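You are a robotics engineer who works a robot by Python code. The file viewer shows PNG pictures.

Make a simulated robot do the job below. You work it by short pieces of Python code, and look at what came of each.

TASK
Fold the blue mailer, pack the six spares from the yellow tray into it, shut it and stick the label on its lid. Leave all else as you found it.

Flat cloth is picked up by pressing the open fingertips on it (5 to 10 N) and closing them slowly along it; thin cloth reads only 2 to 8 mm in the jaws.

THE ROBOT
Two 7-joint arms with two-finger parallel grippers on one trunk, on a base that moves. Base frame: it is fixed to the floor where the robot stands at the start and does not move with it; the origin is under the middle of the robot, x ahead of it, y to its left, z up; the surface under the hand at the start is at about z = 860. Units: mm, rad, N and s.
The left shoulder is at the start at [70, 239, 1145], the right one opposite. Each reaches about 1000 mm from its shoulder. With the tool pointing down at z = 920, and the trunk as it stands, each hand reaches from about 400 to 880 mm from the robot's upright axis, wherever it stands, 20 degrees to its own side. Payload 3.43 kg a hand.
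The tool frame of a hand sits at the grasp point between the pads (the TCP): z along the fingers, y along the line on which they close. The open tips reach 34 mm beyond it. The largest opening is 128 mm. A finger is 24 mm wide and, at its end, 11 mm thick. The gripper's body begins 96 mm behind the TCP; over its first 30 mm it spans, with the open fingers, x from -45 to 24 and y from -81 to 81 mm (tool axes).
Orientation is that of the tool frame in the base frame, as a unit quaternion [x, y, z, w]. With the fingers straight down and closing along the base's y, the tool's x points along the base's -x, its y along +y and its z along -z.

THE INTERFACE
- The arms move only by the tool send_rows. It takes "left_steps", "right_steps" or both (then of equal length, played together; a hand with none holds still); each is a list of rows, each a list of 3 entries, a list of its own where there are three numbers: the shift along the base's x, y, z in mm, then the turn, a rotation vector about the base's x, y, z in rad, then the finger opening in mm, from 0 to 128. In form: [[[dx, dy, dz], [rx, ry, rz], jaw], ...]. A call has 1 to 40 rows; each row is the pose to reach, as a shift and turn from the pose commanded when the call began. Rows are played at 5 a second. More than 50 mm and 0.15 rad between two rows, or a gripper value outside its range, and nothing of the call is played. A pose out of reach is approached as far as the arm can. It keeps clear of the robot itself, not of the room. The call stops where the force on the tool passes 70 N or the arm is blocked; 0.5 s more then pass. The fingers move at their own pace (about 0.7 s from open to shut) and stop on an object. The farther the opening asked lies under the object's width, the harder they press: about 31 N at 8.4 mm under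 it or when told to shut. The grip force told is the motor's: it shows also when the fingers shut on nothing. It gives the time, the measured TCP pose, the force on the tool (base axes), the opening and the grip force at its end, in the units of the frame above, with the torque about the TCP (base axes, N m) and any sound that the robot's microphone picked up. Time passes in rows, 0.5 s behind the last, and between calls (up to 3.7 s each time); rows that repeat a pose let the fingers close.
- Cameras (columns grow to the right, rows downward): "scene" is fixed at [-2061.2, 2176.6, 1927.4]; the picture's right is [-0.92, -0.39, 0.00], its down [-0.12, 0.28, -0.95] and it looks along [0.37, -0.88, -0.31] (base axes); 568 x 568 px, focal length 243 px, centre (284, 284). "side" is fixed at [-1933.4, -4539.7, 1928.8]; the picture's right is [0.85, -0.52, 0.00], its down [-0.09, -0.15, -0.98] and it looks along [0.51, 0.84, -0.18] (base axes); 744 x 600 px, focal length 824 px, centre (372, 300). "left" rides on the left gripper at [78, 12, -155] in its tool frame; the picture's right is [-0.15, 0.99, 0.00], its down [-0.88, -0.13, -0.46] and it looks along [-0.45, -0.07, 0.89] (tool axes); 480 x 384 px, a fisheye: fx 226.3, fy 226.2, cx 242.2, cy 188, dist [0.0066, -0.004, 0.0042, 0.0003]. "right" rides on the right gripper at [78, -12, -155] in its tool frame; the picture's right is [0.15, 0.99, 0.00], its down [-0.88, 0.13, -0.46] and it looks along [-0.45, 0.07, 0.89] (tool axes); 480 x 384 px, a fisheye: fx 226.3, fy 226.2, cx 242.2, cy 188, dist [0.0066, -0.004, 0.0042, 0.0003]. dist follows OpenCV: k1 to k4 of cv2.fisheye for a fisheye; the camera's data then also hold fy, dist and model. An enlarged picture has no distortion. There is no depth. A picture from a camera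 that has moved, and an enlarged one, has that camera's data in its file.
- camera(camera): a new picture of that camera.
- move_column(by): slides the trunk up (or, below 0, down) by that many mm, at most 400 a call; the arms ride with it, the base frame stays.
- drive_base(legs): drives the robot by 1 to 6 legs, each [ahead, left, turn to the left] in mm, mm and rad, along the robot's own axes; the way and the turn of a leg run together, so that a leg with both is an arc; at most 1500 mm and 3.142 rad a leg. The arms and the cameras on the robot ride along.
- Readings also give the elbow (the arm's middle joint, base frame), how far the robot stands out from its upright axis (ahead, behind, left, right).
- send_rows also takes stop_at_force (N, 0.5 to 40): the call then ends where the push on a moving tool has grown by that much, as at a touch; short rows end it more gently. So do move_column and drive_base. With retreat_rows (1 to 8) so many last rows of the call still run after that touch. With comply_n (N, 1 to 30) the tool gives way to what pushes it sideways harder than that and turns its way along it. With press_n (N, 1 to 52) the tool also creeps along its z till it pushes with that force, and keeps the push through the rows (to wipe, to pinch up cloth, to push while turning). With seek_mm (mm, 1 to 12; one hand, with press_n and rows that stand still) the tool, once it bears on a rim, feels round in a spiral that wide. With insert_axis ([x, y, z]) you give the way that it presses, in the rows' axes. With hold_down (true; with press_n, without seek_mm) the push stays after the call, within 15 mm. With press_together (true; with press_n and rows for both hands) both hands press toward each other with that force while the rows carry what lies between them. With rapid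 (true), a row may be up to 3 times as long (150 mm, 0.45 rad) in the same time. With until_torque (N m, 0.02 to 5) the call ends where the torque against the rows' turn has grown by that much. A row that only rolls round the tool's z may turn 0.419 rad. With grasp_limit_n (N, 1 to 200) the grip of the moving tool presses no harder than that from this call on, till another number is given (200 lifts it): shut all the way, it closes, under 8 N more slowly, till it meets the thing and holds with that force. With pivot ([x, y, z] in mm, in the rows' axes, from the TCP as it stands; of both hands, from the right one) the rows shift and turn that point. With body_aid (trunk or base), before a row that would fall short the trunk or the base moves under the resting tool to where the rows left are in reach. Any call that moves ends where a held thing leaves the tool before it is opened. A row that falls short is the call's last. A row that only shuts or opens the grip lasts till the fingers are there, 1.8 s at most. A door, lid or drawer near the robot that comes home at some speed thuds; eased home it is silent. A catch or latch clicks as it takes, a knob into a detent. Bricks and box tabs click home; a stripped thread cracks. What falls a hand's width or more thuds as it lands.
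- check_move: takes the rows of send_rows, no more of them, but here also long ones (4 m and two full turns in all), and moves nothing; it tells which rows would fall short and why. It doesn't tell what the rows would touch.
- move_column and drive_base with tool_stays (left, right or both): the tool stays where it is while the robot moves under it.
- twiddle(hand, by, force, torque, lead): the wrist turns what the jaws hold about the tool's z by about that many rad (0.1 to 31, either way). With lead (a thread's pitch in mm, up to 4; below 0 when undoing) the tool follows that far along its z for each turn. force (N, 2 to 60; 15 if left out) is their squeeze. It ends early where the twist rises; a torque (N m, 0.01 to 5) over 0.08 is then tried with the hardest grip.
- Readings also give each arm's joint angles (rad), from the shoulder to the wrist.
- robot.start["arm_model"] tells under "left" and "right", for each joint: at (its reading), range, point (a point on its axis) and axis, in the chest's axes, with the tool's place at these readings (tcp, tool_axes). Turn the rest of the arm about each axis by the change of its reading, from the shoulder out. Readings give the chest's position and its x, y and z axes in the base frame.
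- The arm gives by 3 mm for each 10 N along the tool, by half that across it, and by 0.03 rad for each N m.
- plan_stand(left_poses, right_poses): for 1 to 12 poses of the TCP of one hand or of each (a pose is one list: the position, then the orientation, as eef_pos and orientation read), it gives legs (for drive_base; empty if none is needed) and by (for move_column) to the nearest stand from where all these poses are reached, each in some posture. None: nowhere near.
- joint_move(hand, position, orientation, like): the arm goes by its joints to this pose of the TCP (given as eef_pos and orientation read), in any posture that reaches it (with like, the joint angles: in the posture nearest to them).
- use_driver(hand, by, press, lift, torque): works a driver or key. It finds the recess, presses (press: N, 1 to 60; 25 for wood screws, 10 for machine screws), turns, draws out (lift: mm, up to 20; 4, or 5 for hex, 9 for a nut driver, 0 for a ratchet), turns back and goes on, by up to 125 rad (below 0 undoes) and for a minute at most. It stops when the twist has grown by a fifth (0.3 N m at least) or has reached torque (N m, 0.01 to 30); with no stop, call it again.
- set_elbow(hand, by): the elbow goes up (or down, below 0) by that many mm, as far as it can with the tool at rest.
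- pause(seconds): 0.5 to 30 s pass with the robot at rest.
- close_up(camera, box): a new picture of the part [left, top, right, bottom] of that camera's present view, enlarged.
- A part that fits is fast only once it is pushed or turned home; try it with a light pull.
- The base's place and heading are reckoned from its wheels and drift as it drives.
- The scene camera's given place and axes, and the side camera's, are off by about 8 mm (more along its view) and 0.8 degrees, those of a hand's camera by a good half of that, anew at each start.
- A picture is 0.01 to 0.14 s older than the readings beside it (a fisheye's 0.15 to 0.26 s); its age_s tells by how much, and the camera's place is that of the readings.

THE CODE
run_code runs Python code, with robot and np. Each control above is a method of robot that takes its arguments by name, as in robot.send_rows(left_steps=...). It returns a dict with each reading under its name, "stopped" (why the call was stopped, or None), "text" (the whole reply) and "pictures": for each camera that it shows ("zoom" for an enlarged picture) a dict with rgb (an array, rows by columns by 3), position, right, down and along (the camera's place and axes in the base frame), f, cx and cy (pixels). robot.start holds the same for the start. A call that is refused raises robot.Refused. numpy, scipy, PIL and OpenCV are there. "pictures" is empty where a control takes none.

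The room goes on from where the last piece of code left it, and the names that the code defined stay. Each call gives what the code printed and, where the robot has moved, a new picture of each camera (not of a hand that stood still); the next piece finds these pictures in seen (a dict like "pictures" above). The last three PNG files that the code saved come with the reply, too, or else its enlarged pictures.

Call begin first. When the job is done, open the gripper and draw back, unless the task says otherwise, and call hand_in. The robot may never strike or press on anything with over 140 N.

Request:
begin()

```text
The code runs in /workdir/runs/start0.
time: 0.0
left_eef_pos: [648.4, 121.7, 1048.7]
left_orientation: [0.0, 1.0, 0.0, -0.001]
left_wrist_force: [0.8, 0.0, -0.4]
left_wrist_torque: [0.02, -0.03, 0.0]
left_finger_gap: 128.0
left_grip_force: 0.1
left_joint angles: [1.541, 0.405, -1.124, 1.522, 1.515, -2.002, 1.1]
left_elbow: [477.1, 382.7, 1148.7]
right_eef_pos: [440.4, -281.3, 1023.6]
right_orientation: [0.001, 1.0, 0.0, -0.001]
right_wrist_force: [-0.6, -0.5, -0.4]
right_wrist_torque: [0.0, 0.01, 0.01]
right_finger_gap: 128.0
right_grip_force: 0.2
right_joint angles: [1.381, 0.935, -0.93, 2.286, -1.328, 2.009, -1.775]
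right_elbow: [342.2, -567.4, 1112.4]
trunk travel left (down, up): [-625.0, 315.0]
robot x, y, heading: [0.4, 0.8, -0.001]
stands out: [703.0, 299.0, 464.0, 651.0]
chest position: [5.7, -0.3, 1144.4]
chest axes: [[1.0, 0.0, -0.0042], [0.0, 1.0, 0.0008], [0.0042, -0.0008, 1.0]]
at 0 s; pictures: scene, right, left, side
```

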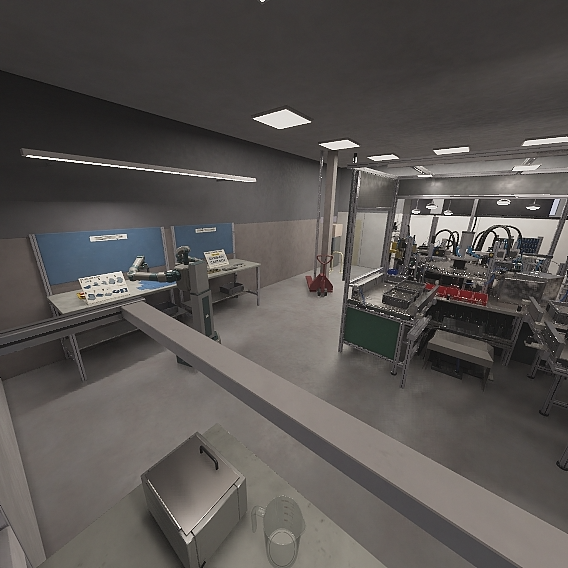

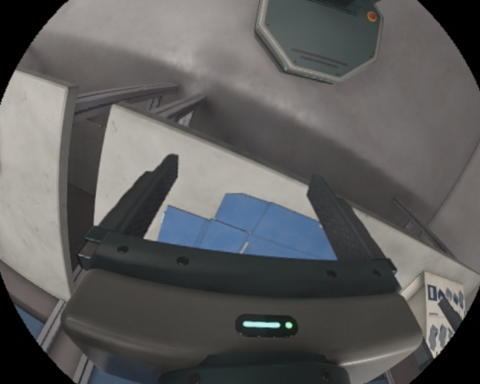

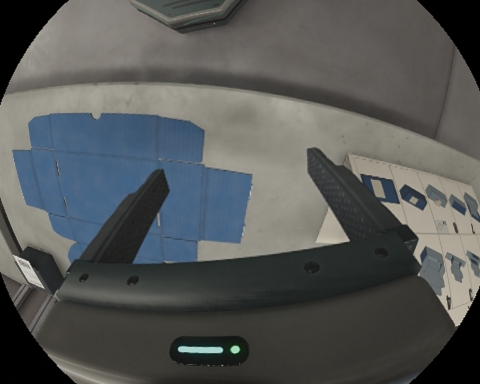

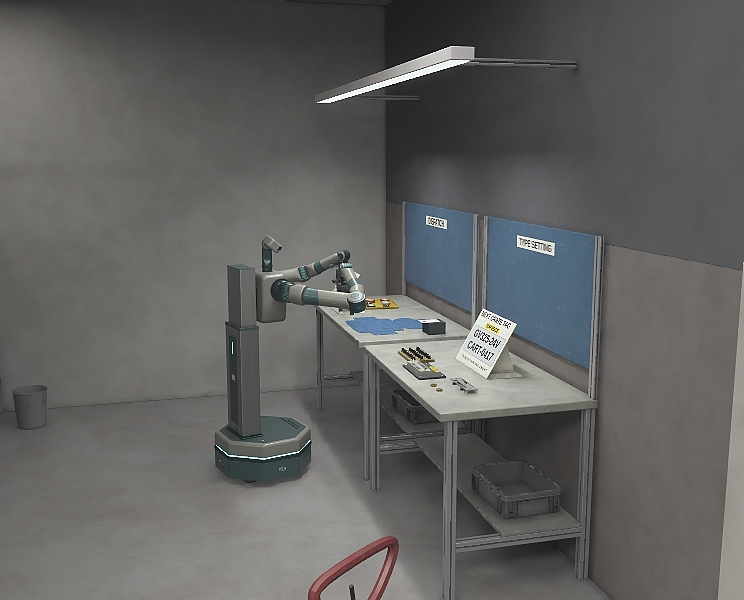

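```python
from PIL import Image
def save(p,name):
    Image.fromarray(p['rgb'] if isinstance(p,dict) else p).save(name)
r=robot.close_up(camera='scene',box=[65,250,185,320]); save(r['pictures']['zoom'],'a.png')
r=robot.close_up(camera='side',box=[320,270,470,360]); save(r['pictures']['zoom'],'b.png')
r=robot.close_up(camera='left',box=[320,140,480,320]); save(r['pictures']['zoom'],'c.png')
print(r['text'])
print(robot.start.keys())
print({k:v for k,v in robot.start['pictures']['left'].items() if k!='rgb'})
print(robot.start['arm_model'])
```

```text
0.85 times; it has an f, cx and cy of its own
dict_keys(['stopped', 'text', 'time', 'left_eef_pos', 'left_orientation', 'left_wrist_force', 'left_wrist_torque', 'left_finger_gap', 'left_grip_force', 'left_joint angles', 'left_elbow', 'right_eef_pos', 'right_orientation', 'right_wrist_force', 'right_wrist_torque', 'right_finger_gap', 'right_grip_force', 'right_joint angles', 'right_elbow', 'trunk travel left (down, up)', 'robot x, y, heading', 'stands out', 'chest position', 'chest axes', 'pictures', 'arm_model'])
{'position': array([ 570.1,  132.3, 1201.7]), 'right': array([0.1445, 0.9895, 0.0021]), 'down': array([ 0.8812, -0.1297,  0.4547]), 'along': array([ 0.4502, -0.0639, -0.8906]), 'f': 226.3, 'cx': 242.2, 'cy': 188.0, 'fy': 226.2, 'dist': array([ 0.0066, -0.004 ,  0.0042,  0.0003]), 'model': 'fisheye', 'age_s': 0.21}
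{'left': {'at': [1.54078, 0.40422, -1.12399, 1.52228, 1.5146, -2.00242, 1.09991], 'range': [[-1.15192, 2.96706], [-0.40143, 2.56563], [-2.56563, 2.56563], [0.03491, 2.51327], [-2.86234, 2.86234], [-2.00713, 2.00713], [-3.00197, 3.00197]], 'point': [[65.1, 164.2, 0.5], [65.1, 240.4, 0.4], [183.3, 290.9, -2.6], [470.8, 381.8, 4.0], [544.4, 308.8, 48.0], [638.2, 123.7, 144.5], [638.6, 123.6, 89.5]], 'axis': [[0.0, -1.0, 0.0008], [0.0257, 0.0008, 0.9997], [-0.9191, -0.3932, 0.024], [0.1466, -0.398, -0.9056], [-0.4098, 0.8088, -0.4218], [-0.8906, -0.4546, -0.0065], [-0.0076, 0.0005, 1.0]], 'slides': [False, False, False, False, False, False, False], 'tcp': [639.9, 123.5, -91.5], 'tool_axes': [[-1.0, -0.0011, -0.0076], [-0.0011, 1.0, -0.0005], [0.0076, -0.0005, -1.0]]}, 'right': {'at': [1.38021, 0.93619, -0.92956, 2.28621, -1.32854, 2.00922, -1.77483], 'range': [[-1.15192, 2.96706], [-0.40143, 2.56563], [-2.56563, 2.56563], [0.03491, 2.51327], [-2.86234, 2.86234], [-2.00713, 2.00713], [-3.00197, 3.00197]], 'point': [[65.1, -162.4, 0.8], [65.1, -238.5, 0.8], [140.0, -342.0, -13.2], [339.0, -568.0, -30.7], [388.7, -482.2, 22.4], [430.0, -279.1, 119.7], [430.4, -279.1, 64.7]], 'axis': [[0.0, -1.0, 0.0008], [-0.1852, -0.0008, -0.9827], [0.5826, -0.8054, -0.1091], [-0.325, -0.3539, 0.877], [0.1802, 0.8872, 0.4248], [-0.9792, 0.2026, -0.0076], [0.0075, -0.0012, -1.0]], 'slides': [False, False, False, False, False, False, False], 'tcp': [431.8, -279.4, -116.3], 'tool_axes': [[-1.0, -0.0001, -0.0075], [-0.0001, 1.0, -0.0012], [0.0075, -0.0012, -1.0]]}}
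at 0 s; pictures: a.png, b.png, c.png
```

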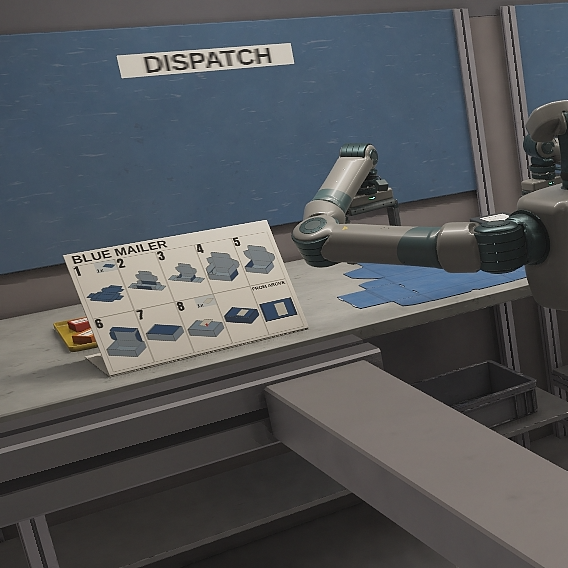

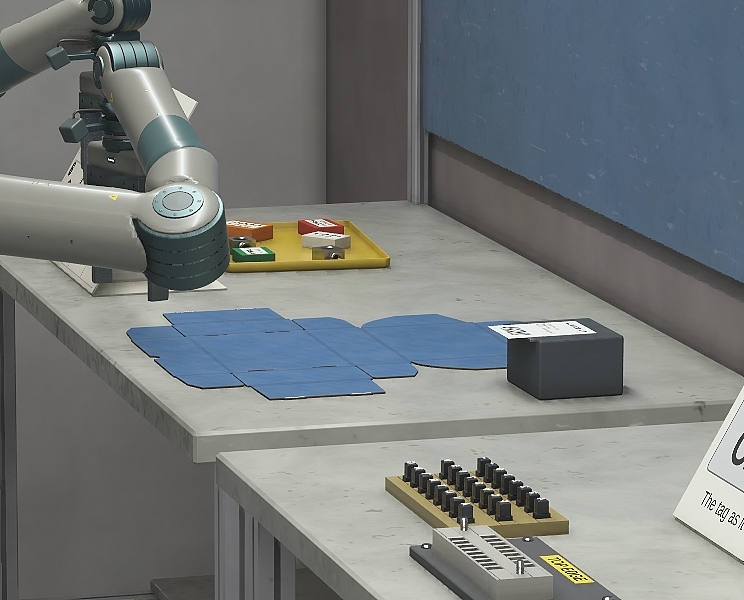

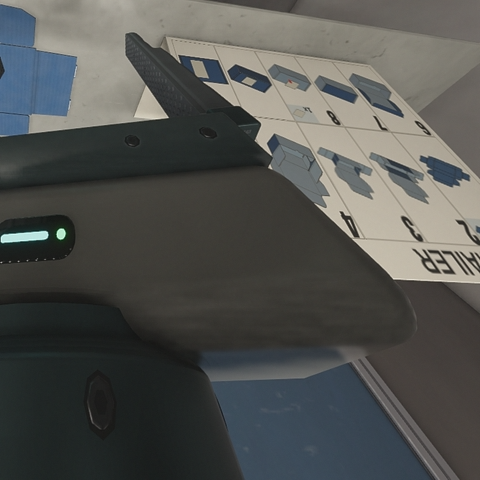

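```python
r=robot.close_up(camera='scene',box=[76,268,136,312]); save(r['pictures']['zoom'],'a.png');print(r['text'])
r=robot.close_up(camera='side',box=[345,305,455,345]); save(r['pictures']['zoom'],'b.png');print(r['text'])
```

```text
9.47 times; it has an f, cx and cy of its own
6.76 times; it has an f, cx and cy of its own
at 0 s; pictures: a.png, b.png
```

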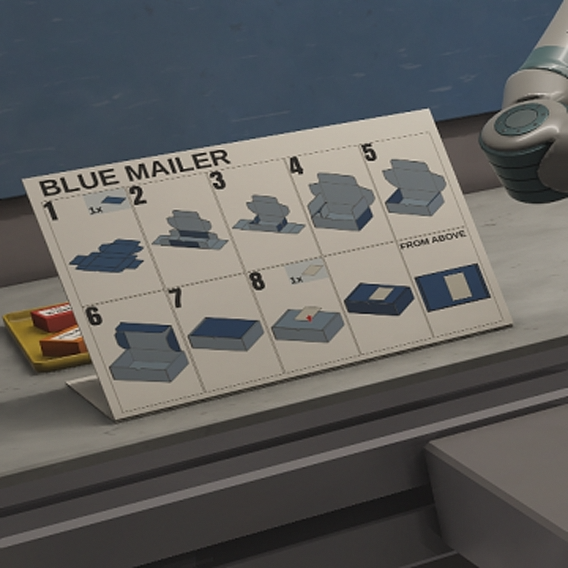

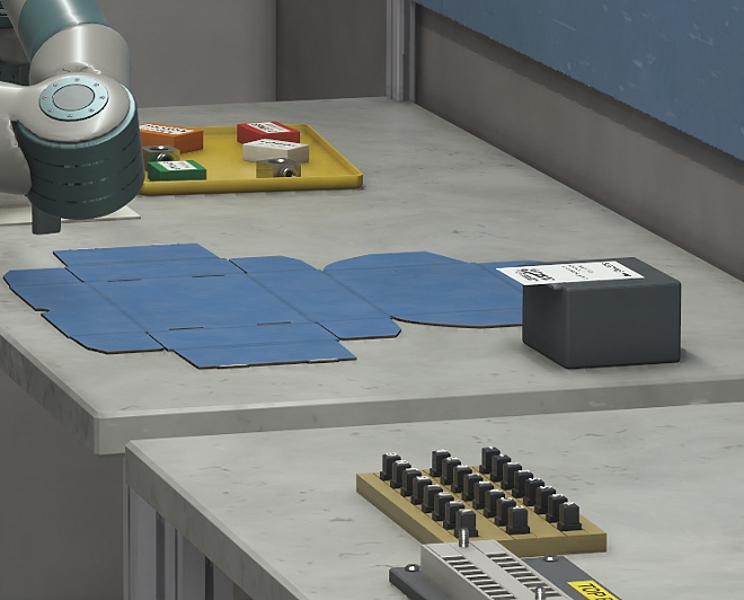

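```python
import cv2, json
from scipy.spatial.transform import Rotation as Ro, Slerp
np.set_printoptions(precision=1,suppress=True,linewidth=160)
A=lambda *a: np.array(a[0] if len(a)==1 else a,float)
def ray(p,u,v):
    x=(u-p['cx'])/p['f']; y=(v-p['cy'])/p.get('fy',p['f'])
    if p.get('model')=='fisheye':
        td=np.hypot(x,y); t=td; k=p['dist']
        for _ in range(10):
            t=td/(1+k[0]*t**2+k[1]*t**4+k[2]*t**6+k[3]*t**8)
        s=np.sin(t)/max(td,1e-9); d=A(x*s,y*s,np.cos(t))
    else: d=A(x,y,1.)
    w=d[0]*A(p['right'])+d[1]*A(p['down'])+d[2]*A(p['along'])
    return w/np.linalg.norm(w)
def hit(p,u,v,z=860.):
    d=ray(p,u,v); o=A(p['position']); return o+d*(z-o[2])/d[2]
def proj(p,P):
    P=np.atleast_2d(A(P))-A(p['position'])
    x=P@A(p['right']);y=P@A(p['down']);z=P@A(p['along'])
    if p.get('model')=='fisheye':
        r=np.hypot(x,y); t=np.arctan2(r,z); k=p['dist']
        td=t*(1+k[0]*t**2+k[1]*t**4+k[2]*t**6+k[3]*t**8)
        s=td/np.maximum(r,1e-9)
        return np.stack([p['cx']+p['f']*x*s,p['cy']+p.get('fy',p['f'])*y*s],1)
    return np.stack([p['cx']+p['f']*x/z,p['cy']+p.get('fy',p['f'])*y/z],1)
def tri(obs):
    M=np.zeros((3,3));b=np.zeros(3)
    for p,u,v in obs:
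        d=ray(p,u,v);Q=np.eye(3)-np.outer(d,d);M+=Q;b+=Q@A(p['position'])
    P=np.linalg.solve(M,b)
    return P,[float(np.linalg.norm(np.cross(P-A(p['position']),ray(p,u,v)))) for p,u,v in obs]
def ortho(p,x0,x1,y0,y1,z=860.,s=2.,grid=50):
    xs=np.arange(x1,x0,-1/s); ys=np.arange(y1,y0,-1/s)
    X,Y=np.meshgrid(xs,ys,indexing='ij')
    uv=proj(p,np.stack([X.ravel(),Y.ravel(),np.full(X.size,z)],1)).astype(np.float32)
    im=cv2.remap(p['rgb'],uv[:,0].reshape(X.shape),uv[:,1].reshape(X.shape),cv2.INTER_CUBIC)
    im=np.ascontiguousarray(im)
    if grid:
        for x in range(int(np.ceil(x0/grid))*grid,int(x1)+1,grid):
            r=int((x1-x)*s); cv2.line(im,(0,r),(12,r),(255,255,0),1); cv2.putText(im,str(x),(14,r+4),0,0.4,(255,255,0),1)
            for y in range(int(np.ceil(y0/grid))*grid,int(y1)+1,grid):
                c=int((y1-y)*s); cv2.drawMarker(im,(c,r),(255,255,0),cv2.MARKER_CROSS,5,1)
        for y in range(int(np.ceil(y0/grid))*grid,int(y1)+1,grid):
            c=int((y1-y)*s); cv2.putText(im,str(y),(c-12,12),0,0.4,(255,255,0),1)
    return im
P0=robot.start['pictures']
save(ortho(P0['left'],350,1100,-450,650,s=0.9),'a.png')
save(ortho(P0['side'],350,1200,-450,750,s=0.8),'b.png')
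print(robot.start['left_joint angles'])
```

```text
[1.541, 0.405, -1.124, 1.522, 1.515, -2.002, 1.1]
at 0 s; pictures: a.png, b.png
```

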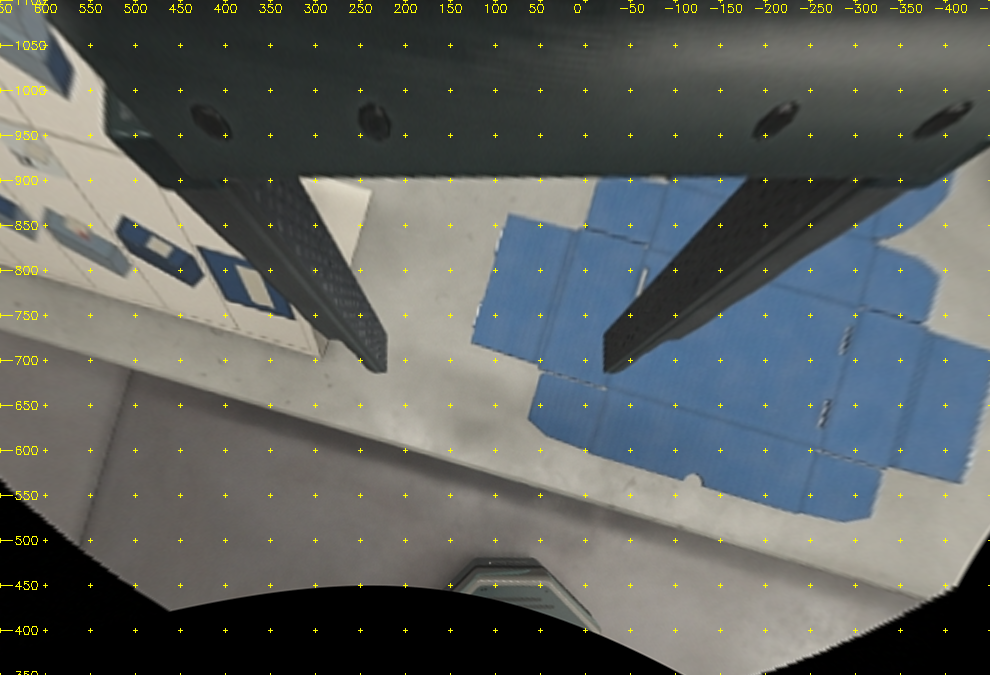

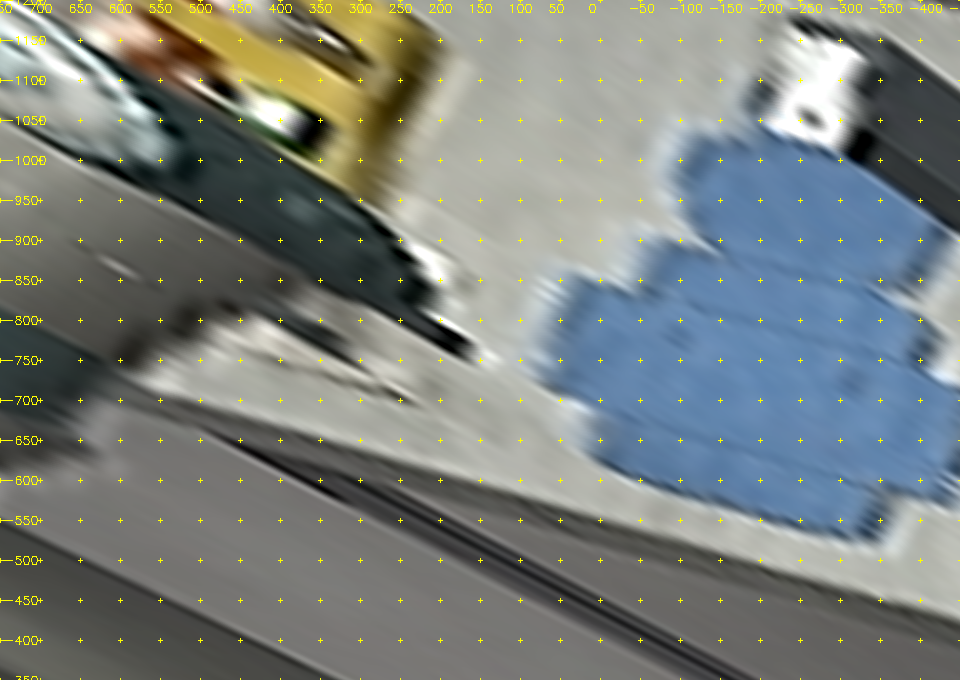

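```python
D0=Ro.from_quat([0,1,0,0])
rad=np.radians
Rz=lambda a:Ro.from_rotvec([0,0,rad(a)]); Ry=lambda a:Ro.from_rotvec([0,rad(a),0]); Rx=lambda a:Ro.from_rotvec([rad(a),0,0])
S=dict(robot.start)
CMD={}
JAW={'left':128.,'right':128.}
def sync(h): CMD[h]=(A(S[h+'_eef_pos']),Ro.from_quat(S[h+'_orientation']))
for h in ('left','right'): sync(h)
def upd(r):
    for k,v in r.items():
        if k!='pictures': S[k]=v
    return r
def rows_for(h,wps,step=40.,astep=0.12,nmin=1):
    p0,R0=CMD[h]; p,R=p0,R0; j=JAW[h]; rows=[]
    for w in wps:
        q=p if w[0] is None else A(w[0]); Q=R if len(w)<2 or w[1] is None else w[1]; jj=j if len(w)<3 or w[2] is None else w[2]
        rv=(Q*R.inv()).as_rotvec()
        n=max(nmin,int(np.ceil(np.linalg.norm(q-p)/step)),int(np.ceil(np.linalg.norm(rv)/astep)))
        if len(w)>3: n=max(n,w[3])
        for i in range(1,n+1):
            t=i/n; Ri=Ro.from_rotvec(rv*t)*R
            rows.append([[float(x) for x in p+(q-p)*t-p0],[float(x) for x in (Ri*R0.inv()).as_rotvec()],float(j+(jj-j)*t if len(w)>3 else jj)])
        p,R,j=q,Q,jj
    return rows,(p,R),j
def brief(r,hs=('left','right')):
    for h in hs:
        print(h,'pos',A(r[h+'_eef_pos']),'F',A(r[h+'_wrist_force']),'gap',r[h+'_finger_gap'],'grip',r[h+'_grip_force'])
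    if r.get('stopped'): print('STOPPED',r['stopped'])
    for l in r['text'].split('\n'):
        if any(k in l.lower() for k in ('sound','click','thud','short','heard')): print('  >>',l)
def go(h,*wps,step=40.,astep=0.12,**kw):
    rows,end,j=rows_for(h,wps,step,astep)
    r=upd(robot.send_rows(**{h+'_steps':rows},**kw))
    JAW[h]=j
    if r['stopped'] or 'press_n' in kw or 'comply_n' in kw or np.linalg.norm(A(r[h+'_eef_pos'])-end[0])>15: sync(h)
    else: CMD[h]=end
    brief(r,(h,)); return r
def chk(h,*wps):
    rows,end,j=rows_for(h,wps,2000,3)
    r=robot.check_move(**{h+'_steps':rows}); print(r['text']); return r
def cam(c):
    return robot.camera(camera=c)['pictures'][c]
def zoom(c,box,name=None):
    p=robot.close_up(camera=c,box=[int(b) for b in box])['pictures']['zoom']
    if name: save(p,name)
    return p
def Rt(yaw=0,pitch=0,roll=0): return Rz(yaw)*Ry(-pitch)*Rx(roll)*D0
chk('left',([620,420,1150],Rt(0,35)))
r=go('left',([620,150,1170],Rt(0,10)),([620,480,1170],Rt(-5,30)))
print(r['text'])
```

```text
every row is in reach
left pos [ 621.7  483.2 1165.9] F [0.3 0.1 0. ] gap 128.0 grip 0.1
time: 3.2
left_eef_pos: [621.7, 483.2, 1165.9]
left_orientation: [0.041, 0.965, -0.011, 0.258]
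left_wrist_force: [0.3, 0.1, 0.0]
left_wrist_torque: [0.0, -0.01, 0.01]
left_finger_gap: 128.0
left_grip_force: 0.1
left_joint angles: [1.883, 1.215, -1.34, 1.738, 1.539, -1.59, 0.44]
left_elbow: [237.4, 630.9, 1204.5]
right_eef_pos: [440.6, -279.7, 1024.2]
right_orientation: [0.001, 1.0, 0.0, -0.001]
right_wrist_force: [0.2, 0.3, 0.0]
right_wrist_torque: [0.04, 0.0, 0.03]
right_finger_gap: 128.0
right_grip_force: 0.1
right_joint angles: [1.377, 0.937, -0.93, 2.283, -1.332, 2.009, -1.778]
right_elbow: [343.8, -566.2, 1112.3]
left joints allow a turn about the tool's z of: [3.316, -2.443]
trunk travel left (down, up): [-625.0, 315.0]
robot x, y, heading: [0.4, 0.8, -0.001]
stands out: [655.0, 299.0, 705.0, 650.0]
chest position: [2.7, 0.9, 1145.0]
chest axes: [[1.0, -0.0001, -0.0035], [0.0001, 1.0, -0.0004], [0.0035, 0.0004, 1.0]]
at 3 s; pictures: scene, left, side
```

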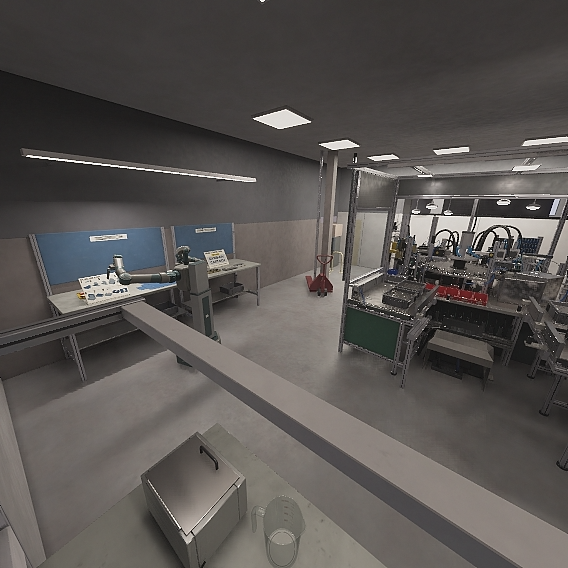

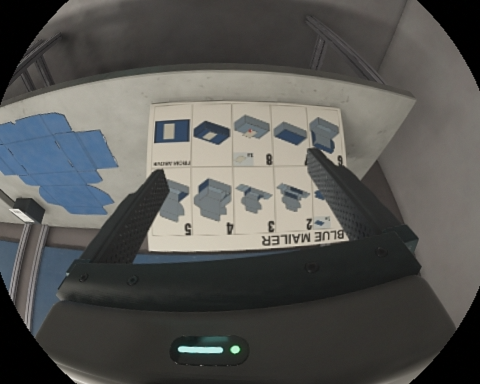

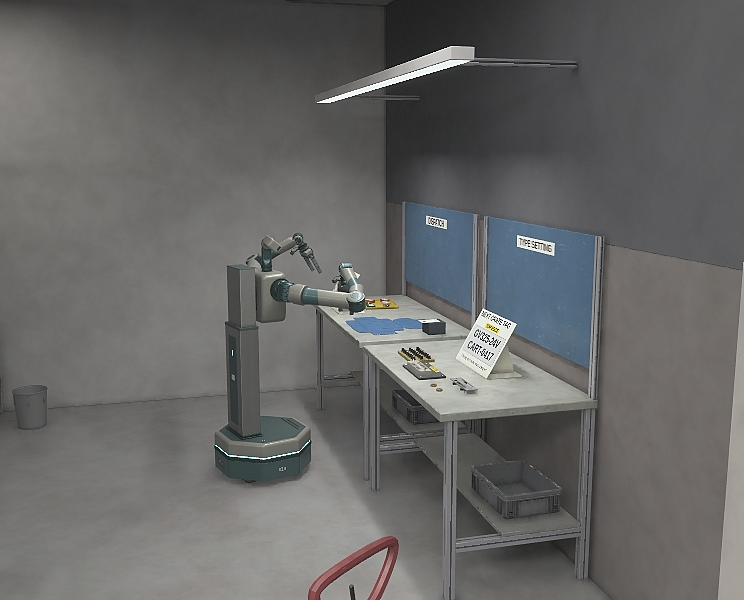

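```python
r=go('left',([690,500,1190],Rt(-5,48)))
p=cam('left'); save(p,'a.png')
```

```text
left pos [ 687.7  503.2 1185.9] F [-0.8 -0.6 -0.7] gap 128.0 grip 0.1
at 5 s; pictures: scene, left, side, a.png
```

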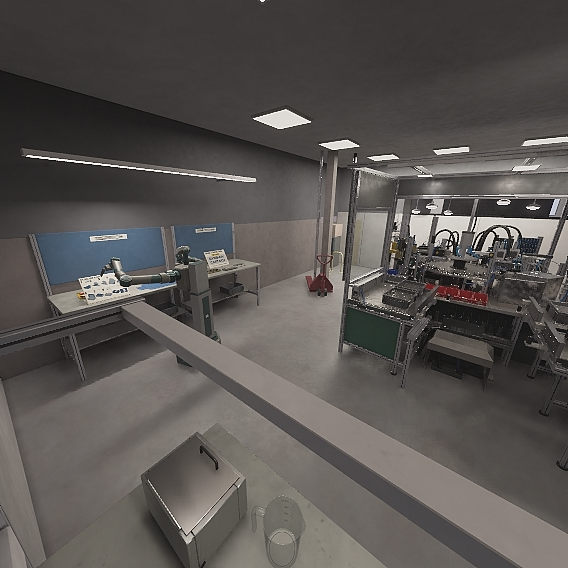

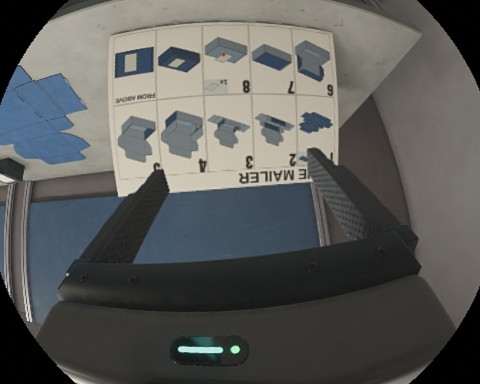

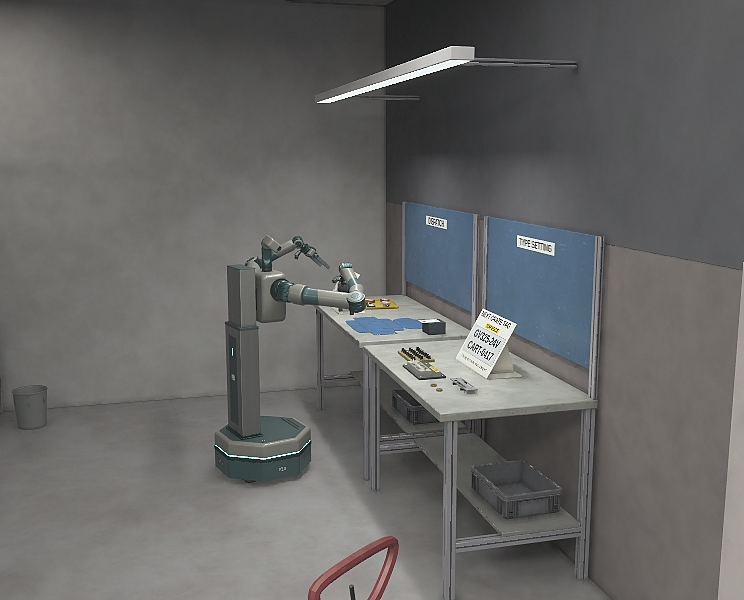

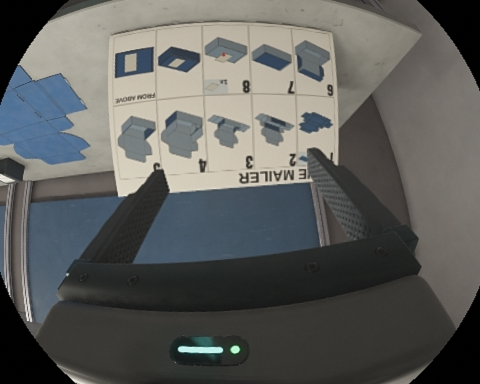

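```python
def zr(c,box): 
    p=zoom(c,box); return np.ascontiguousarray(p['rgb'][::-1,::-1])
boxes=[[288,95,348,155],[245,95,305,155],[200,98,260,158],[152,102,212,162],[106,105,166,165],[283,30,343,90],[242,28,302,88],[195,30,265,100],[150,30,210,90],[104,35,164,95]]
ims=[zr('left',b) for b in boxes]
print([i.shape for i in ims])
save(np.hstack(ims[0:3]),'a.png'); save(np.hstack(ims[3:6]),'b.png'); save(np.vstack([np.hstack(ims[6:8]),np.hstack(ims[8:10])]),'c.png')
```

```text
[(480, 480, 3), (480, 480, 3), (480, 480, 3), (480, 480, 3), (480, 480, 3), (480, 480, 3), (480, 480, 3), (480, 480, 3), (480, 480, 3), (480, 480, 3)]
at 5 s; pictures: a.png, b.png, c.png
```

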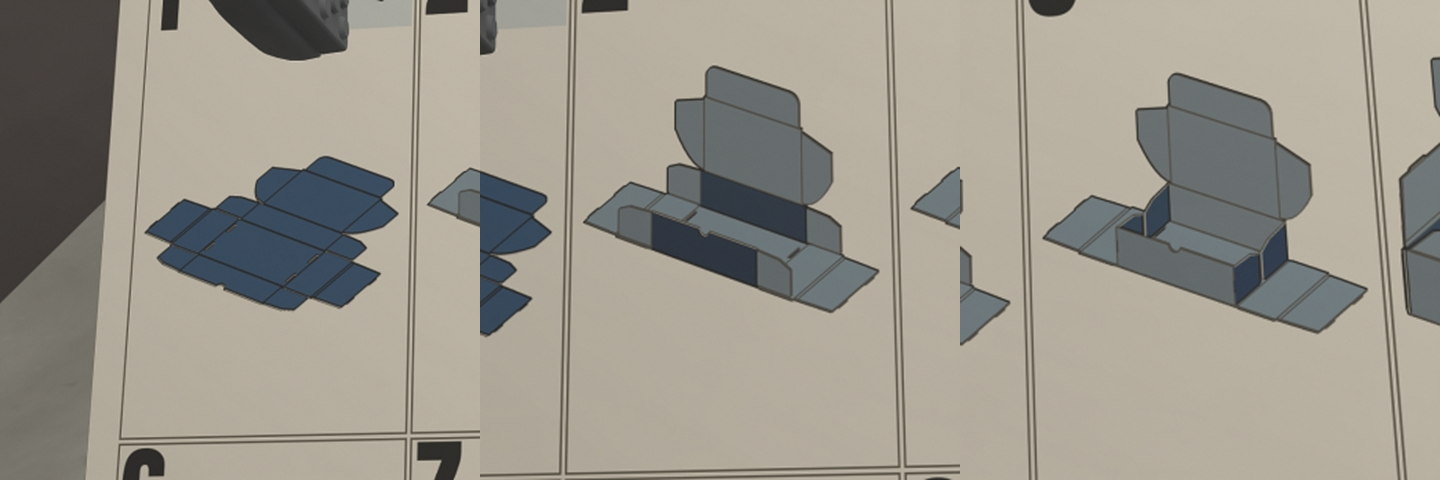

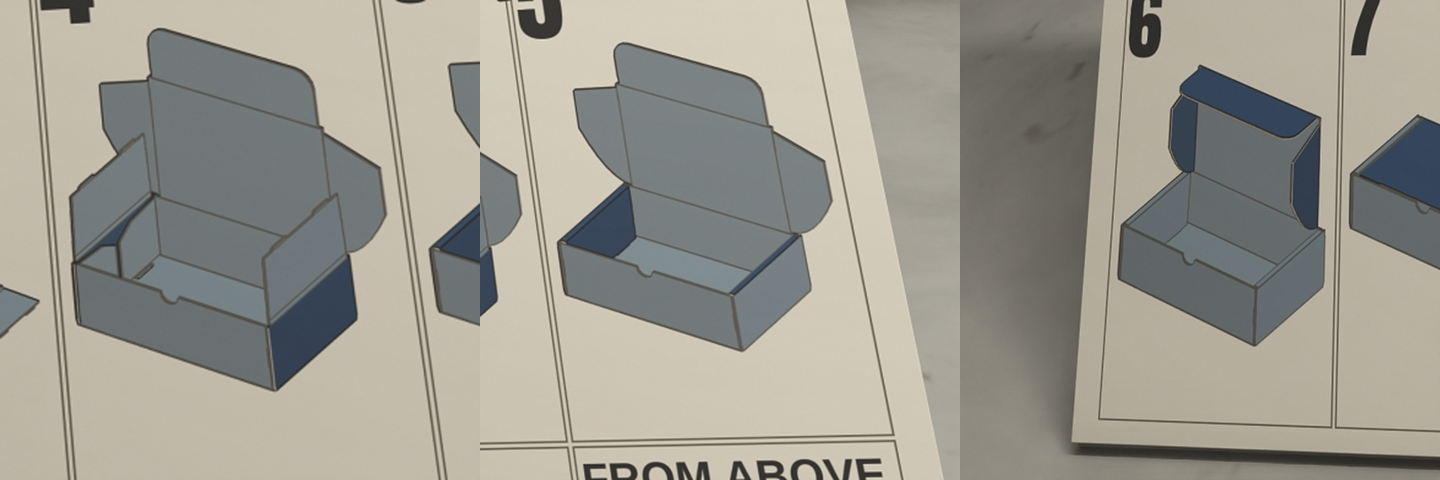

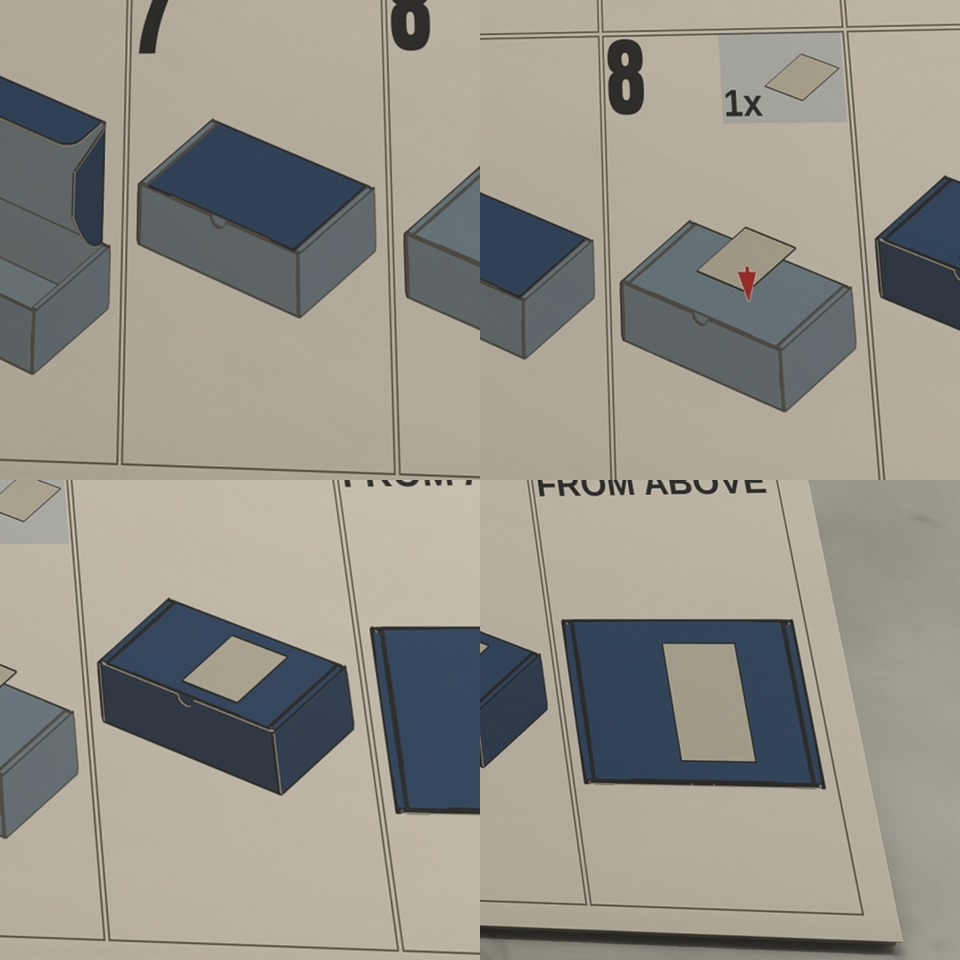

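```python
r=go('left',([690,420,1280],Rt(-10,40)),([850,250,1280],Rt(-15,30)))
pT=cam('left'); save(ortho(pT,600,1350,-300,700,s=1.0),'a.png')
print(S['left_joint angles'])
```

```text
left pos [ 851.   250.5 1278.8] F [-0.5  0.1 -0.4] gap 128.0 grip 0.0
[1.981, 0.339, -1.335, 0.663, 1.471, -1.578, 0.084]
at 8 s; pictures: scene, left, side, a.png
```

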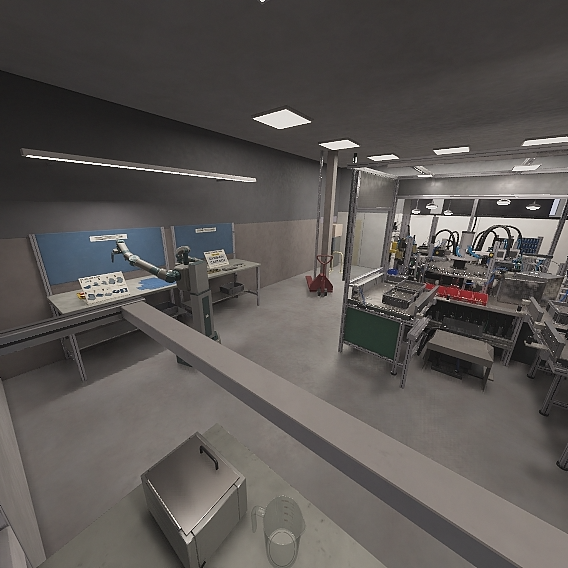

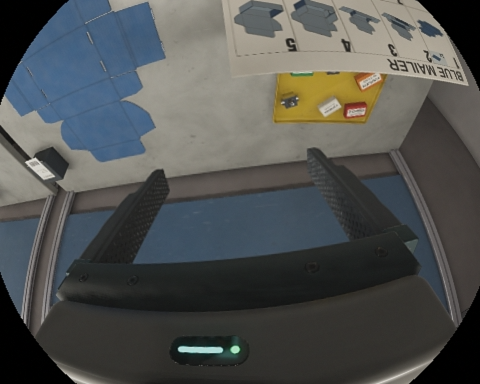

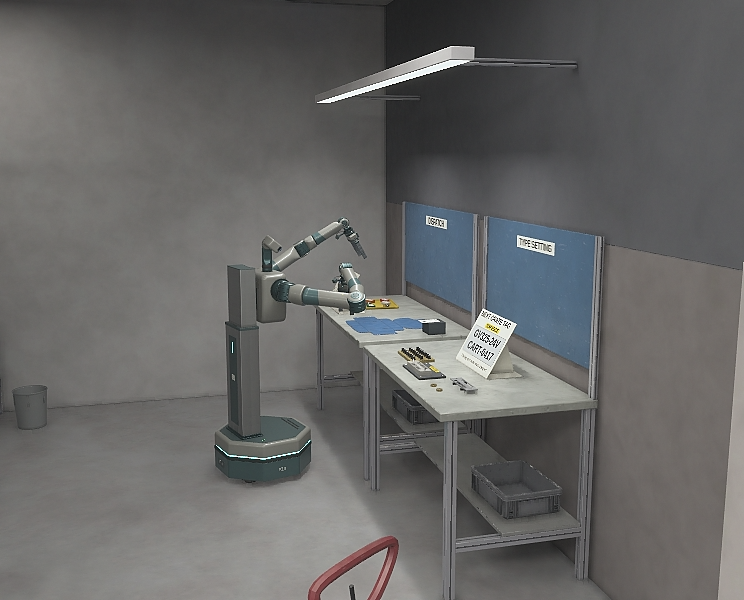

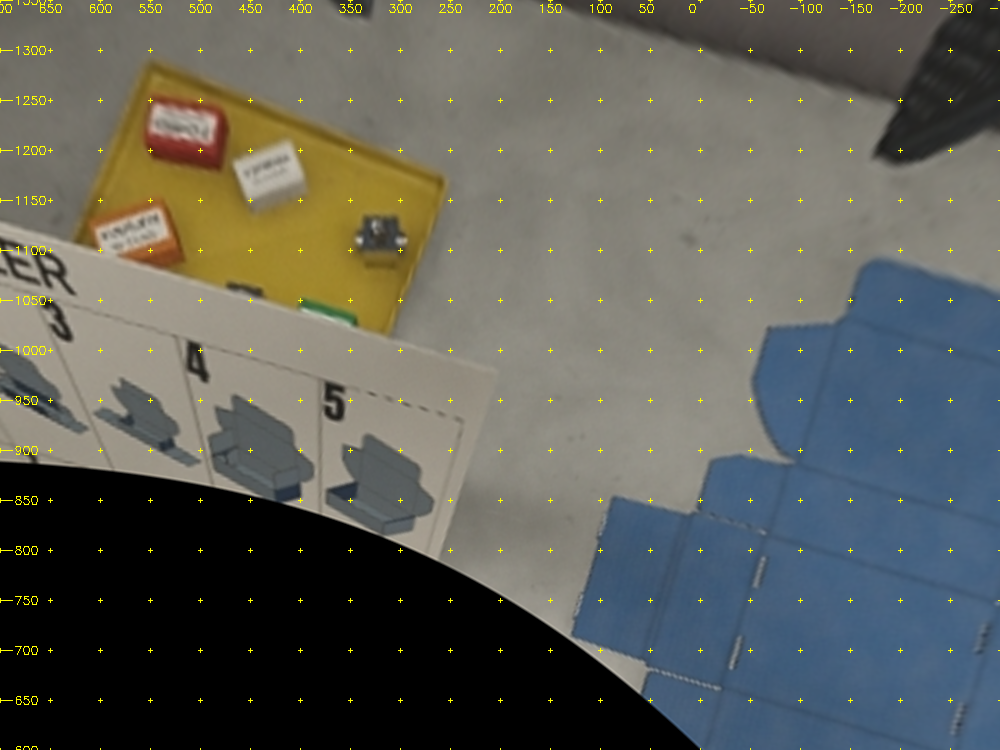

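```python
r=go('left',([600,250,1200],Rt(0,15)))
r=go('right',([500,-280,1150],Rt(0,15)))
r=upd(robot.drive_base(legs=[[0,0,rad(-16)],[160,0,0]]))
print(r['text'])
for h in ('left','right'): sync(h)
```

```text
left pos [ 598.7  252.7 1196.2] F [ 0.8 -0.6 -0.7] gap 128.0 grip 0.1
right pos [ 500.1 -278.4 1149.2] F [0.  0.2 0.8] gap 128.0 grip 0.1
time: 15.3
left_eef_pos: [797.6, 33.4, 1197.7]
left_orientation: [0.136, 0.982, -0.017, 0.129]
left_wrist_force: [-0.3, -0.6, 0.0]
left_wrist_torque: [0.01, 0.0, 0.01]
left_finger_gap: 128.0
left_grip_force: 0.0
left_joint angles: [2.032, 0.766, -1.436, 1.756, 1.761, -1.808, 1.025]
left_elbow: [646.7, 348.0, 1290.4]
right_eef_pos: [556.0, -449.7, 1147.9]
right_orientation: [0.138, 0.982, -0.018, 0.128]
right_wrist_force: [-0.6, 0.2, 0.0]
right_wrist_torque: [0.01, 0.02, 0.0]
right_finger_gap: 128.0
right_grip_force: 0.0
right_joint angles: [1.901, 0.948, -1.253, 2.128, -1.335, 1.861, -1.922]
right_elbow: [309.6, -681.7, 1240.1]
trunk travel left (down, up): [-623.0, 317.0]
robot x, y, heading: [148.7, -41.5, -0.285]
stands out: [621.0, 299.0, 590.0, 646.0]
chest position: [154.8, -44.1, 1142.3]
chest axes: [[0.961, -0.2766, -0.0046], [0.2766, 0.961, 0.0002], [0.0043, -0.0015, 1.0]]
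at 15 s; pictures: scene, right, left, side
```

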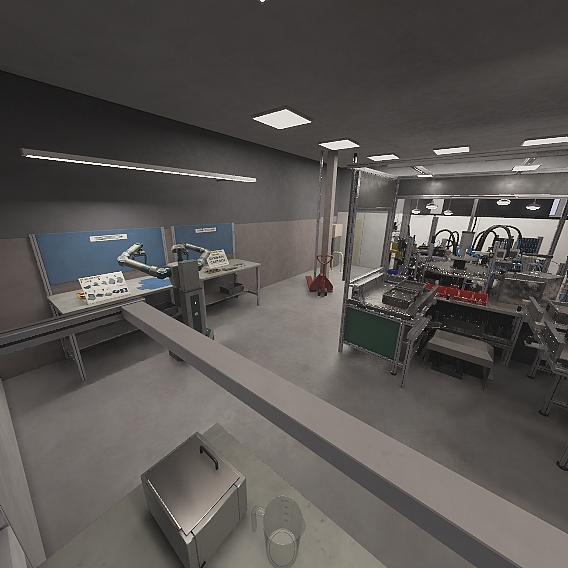

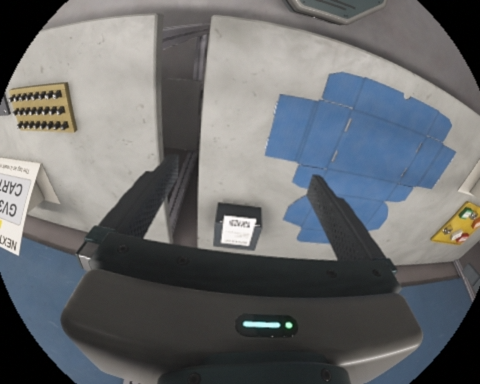

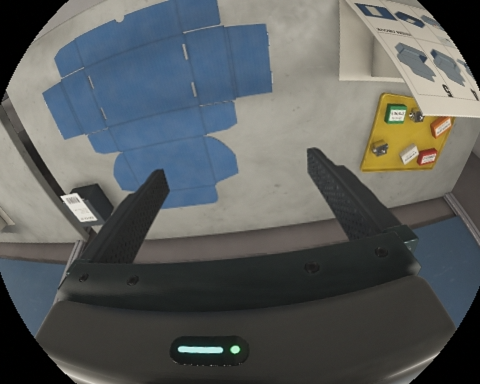

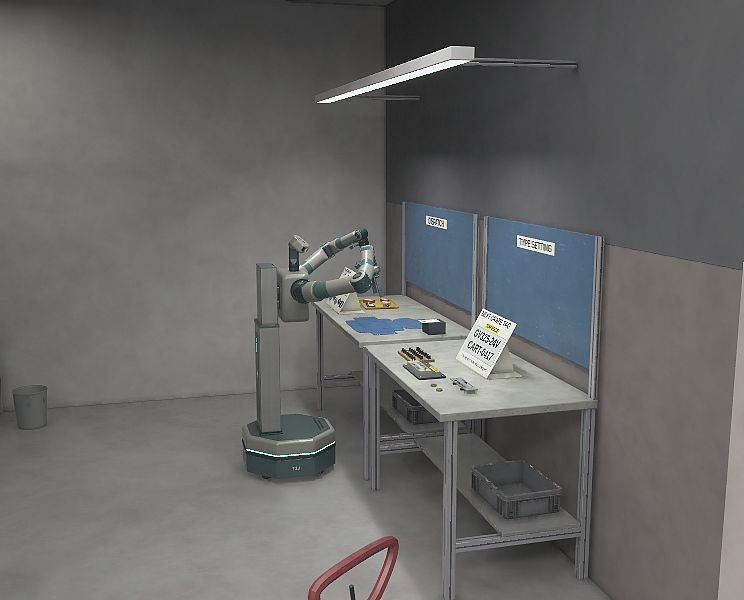

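```python
WF={'o':A(710,-160,860),'R':Rz(-16)}
def toB(p): return WF['o']+WF['R'].apply(A(p))
def toW(p): return WF['R'].inv().apply(A(p)-WF['o'])
def vW(v): return WF['R'].inv().apply(A(v))
def vB(v): return WF['R'].apply(A(v))
def pW(p):
    q=dict(p); q['position']=toW(p['position'])
    for k in ('right','down','along'): q[k]=vW(p[k])
    return q
def pose(h): return toW(S[h+'_eef_pos']), WF['R'].inv()*Ro.from_quat(S[h+'_orientation'])
def cpose(h): return toW(CMD[h][0]), WF['R'].inv()*CMD[h][1]
def brief(r,hs=('left','right')):
    for h in hs:
        print(h,'W',toW(r[h+'_eef_pos']),'F',vW(r[h+'_wrist_force']),'T',np.round(vW(r[h+'_wrist_torque']),2).tolist(),'gap',r[h+'_finger_gap'],'grip',r[h+'_grip_force'])
    if r.get('stopped'): print('STOPPED',r['stopped'])
    for l in r['text'].split('\n'):
        if any(k in l.lower() for k in ('sound','click','thud','short','heard')): print('  >>',l)
def cv(wps):
    out=[]
    for w in wps:
        w=list(w)
        if w[0] is not None: w[0]=toB(w[0])
        if len(w)>1 and w[1] is not None: w[1]=WF['R']*w[1]
        out.append(tuple(w))
    return out
def mv(h,*wps,**kw): return go(h,*cv(wps),**kw)
def ck(h,*wps): return chk(h,*cv(wps))
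def shot(c):
    p=pW(cam(c)); 
    if c in ('left','right'): p['tcp']=pose(c)
    p['name']=c
    return p
def zshot(c,box):
    p=pW(zoom(c,box)); p['name']=c
    if c in ('left','right'): p['tcp']=pose(c)
    return p
mv('right',([-60,-330,300],Rt(0,10)))
mv('left',([40,0,300],Rt(0,10)))
pL=shot('left'); save(ortho(pL,-220,420,-400,400,z=2,s=1.4),'a.png')
print(S['left_joint angles'])
```

```text
right W [ -63.9 -329.3  301.1] F [ 0.4 -0.5 -0.3] T [-0.04, -0.02, 0.03] gap 128.0 grip 0.0
left W [ 39.6   0.5 300.8] F [-0.1 -0.2  1.4] T [0.04, -0.01, -0.03] gap 128.0 grip 0.1
[1.974, 0.34, -1.468, 1.592, 1.787, -1.738, 1.279]
at 19 s; pictures: scene, right, left, side, a.png
```

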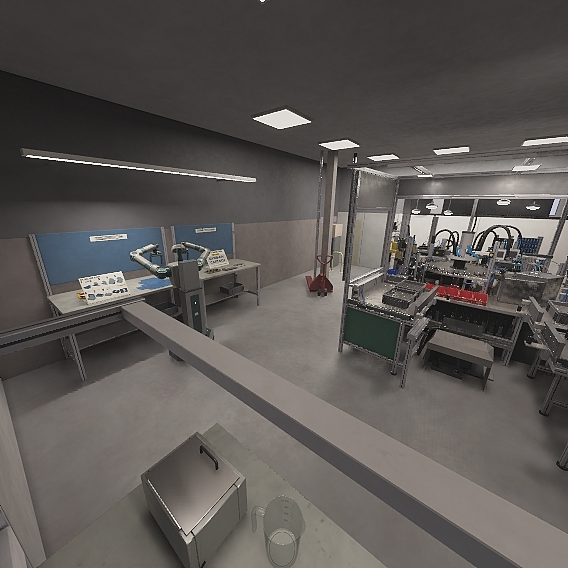

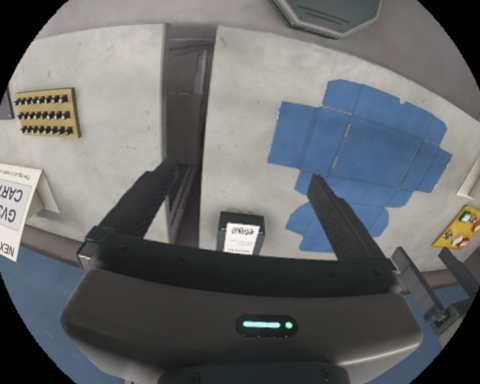

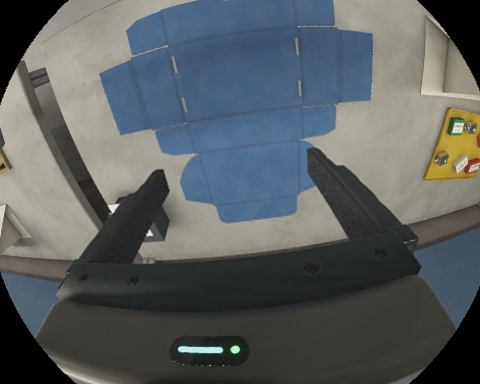

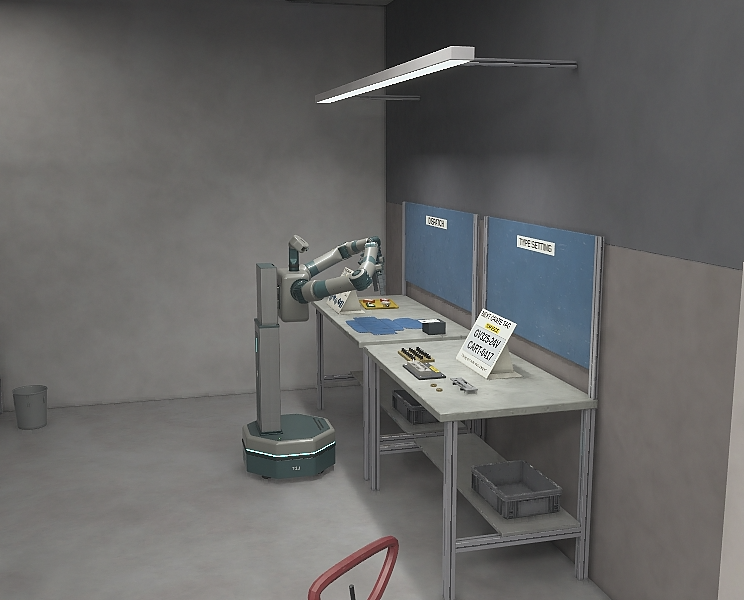

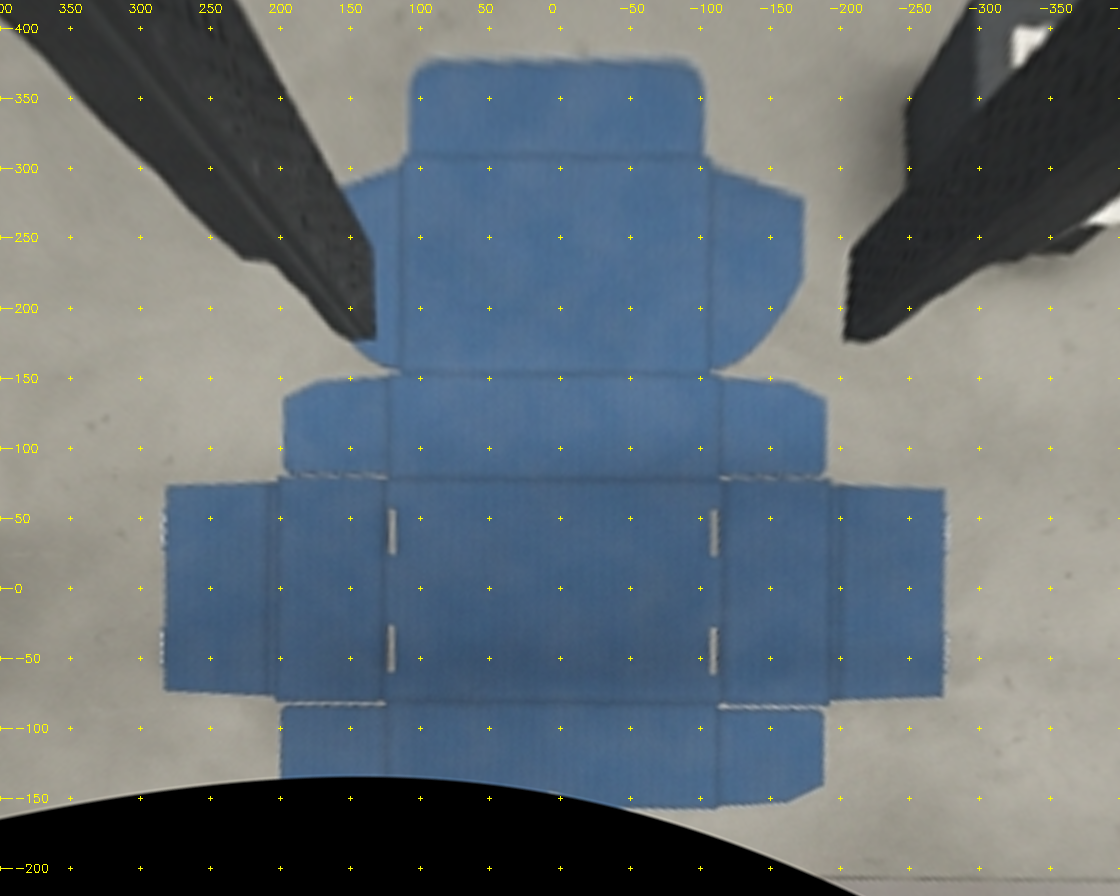

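```python
V=[pL]
def park(h,z=280):
    s=1 if h=='left' else -1
    p,R=cpose(h)
    mv(h,([p[0],p[1],max(p[2],z)],None),([-80,s*280,z],Rt(0,10)))
mv('left',([-40,0,220],Rt(0,0))); robot.pause(seconds=0.5)
V.append(shot('left'))
z1=zshot('left',[270,20,440,190]); z2=zshot('left',[40,30,240,230]); 
save(ortho(z1,-170,170,80,320,z=2,s=3),'a.png');save(ortho(z2,-170,170,-320,-80,z=2,s=3),'b.png')
mv('left',([0,60,200],Rt(-50,0))); V.append(shot('left'))
mv('left',([0,30,200],Rt(40,5))); V.append(shot('left'))
mv('left',([-60,20,130],Rt(0,15))); V.append(shot('left'))
mv('left',([20,120,200],Rt(-90,15))); V.append(shot('left'))
print(S['left_joint angles'])
park('left')
```

```text
left W [-41.5  -2.  220.5] F [-0.1 -0.2  1. ] T [0.01, 0.01, 0.01] gap 128.0 grip 0.0
left W [ -0.2  60.4 199. ] F [-0.8 -0.3  0.7] T [-0.01, 0.02, 0.02] gap 128.0 grip 0.1
left W [ -1.   29.8 200.5] F [-0.2  0.1  0.3] T [0.0, -0.01, 0.0] gap 128.0 grip 0.0
left W [-60.2  19.8 132. ] F [ 0.2 -0.8 -0.4] T [0.03, -0.0, 0.01] gap 128.0 grip 0.1
left W [ 19.5 119.3 199.5] F [ 0.3 -0.4  0. ] T [-0.0, 0.05, 0.01] gap 128.0 grip 0.1
[1.723, 0.723, -1.389, 1.785, 1.864, -1.583, -0.461]
left W [-81.2 279.5 280. ] F [ 0.2  0.4 -0.2] T [0.01, 0.0, 0.02] gap 128.0 grip 0.1
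at 36 s; pictures: scene, left, side, a.png, b.png
```

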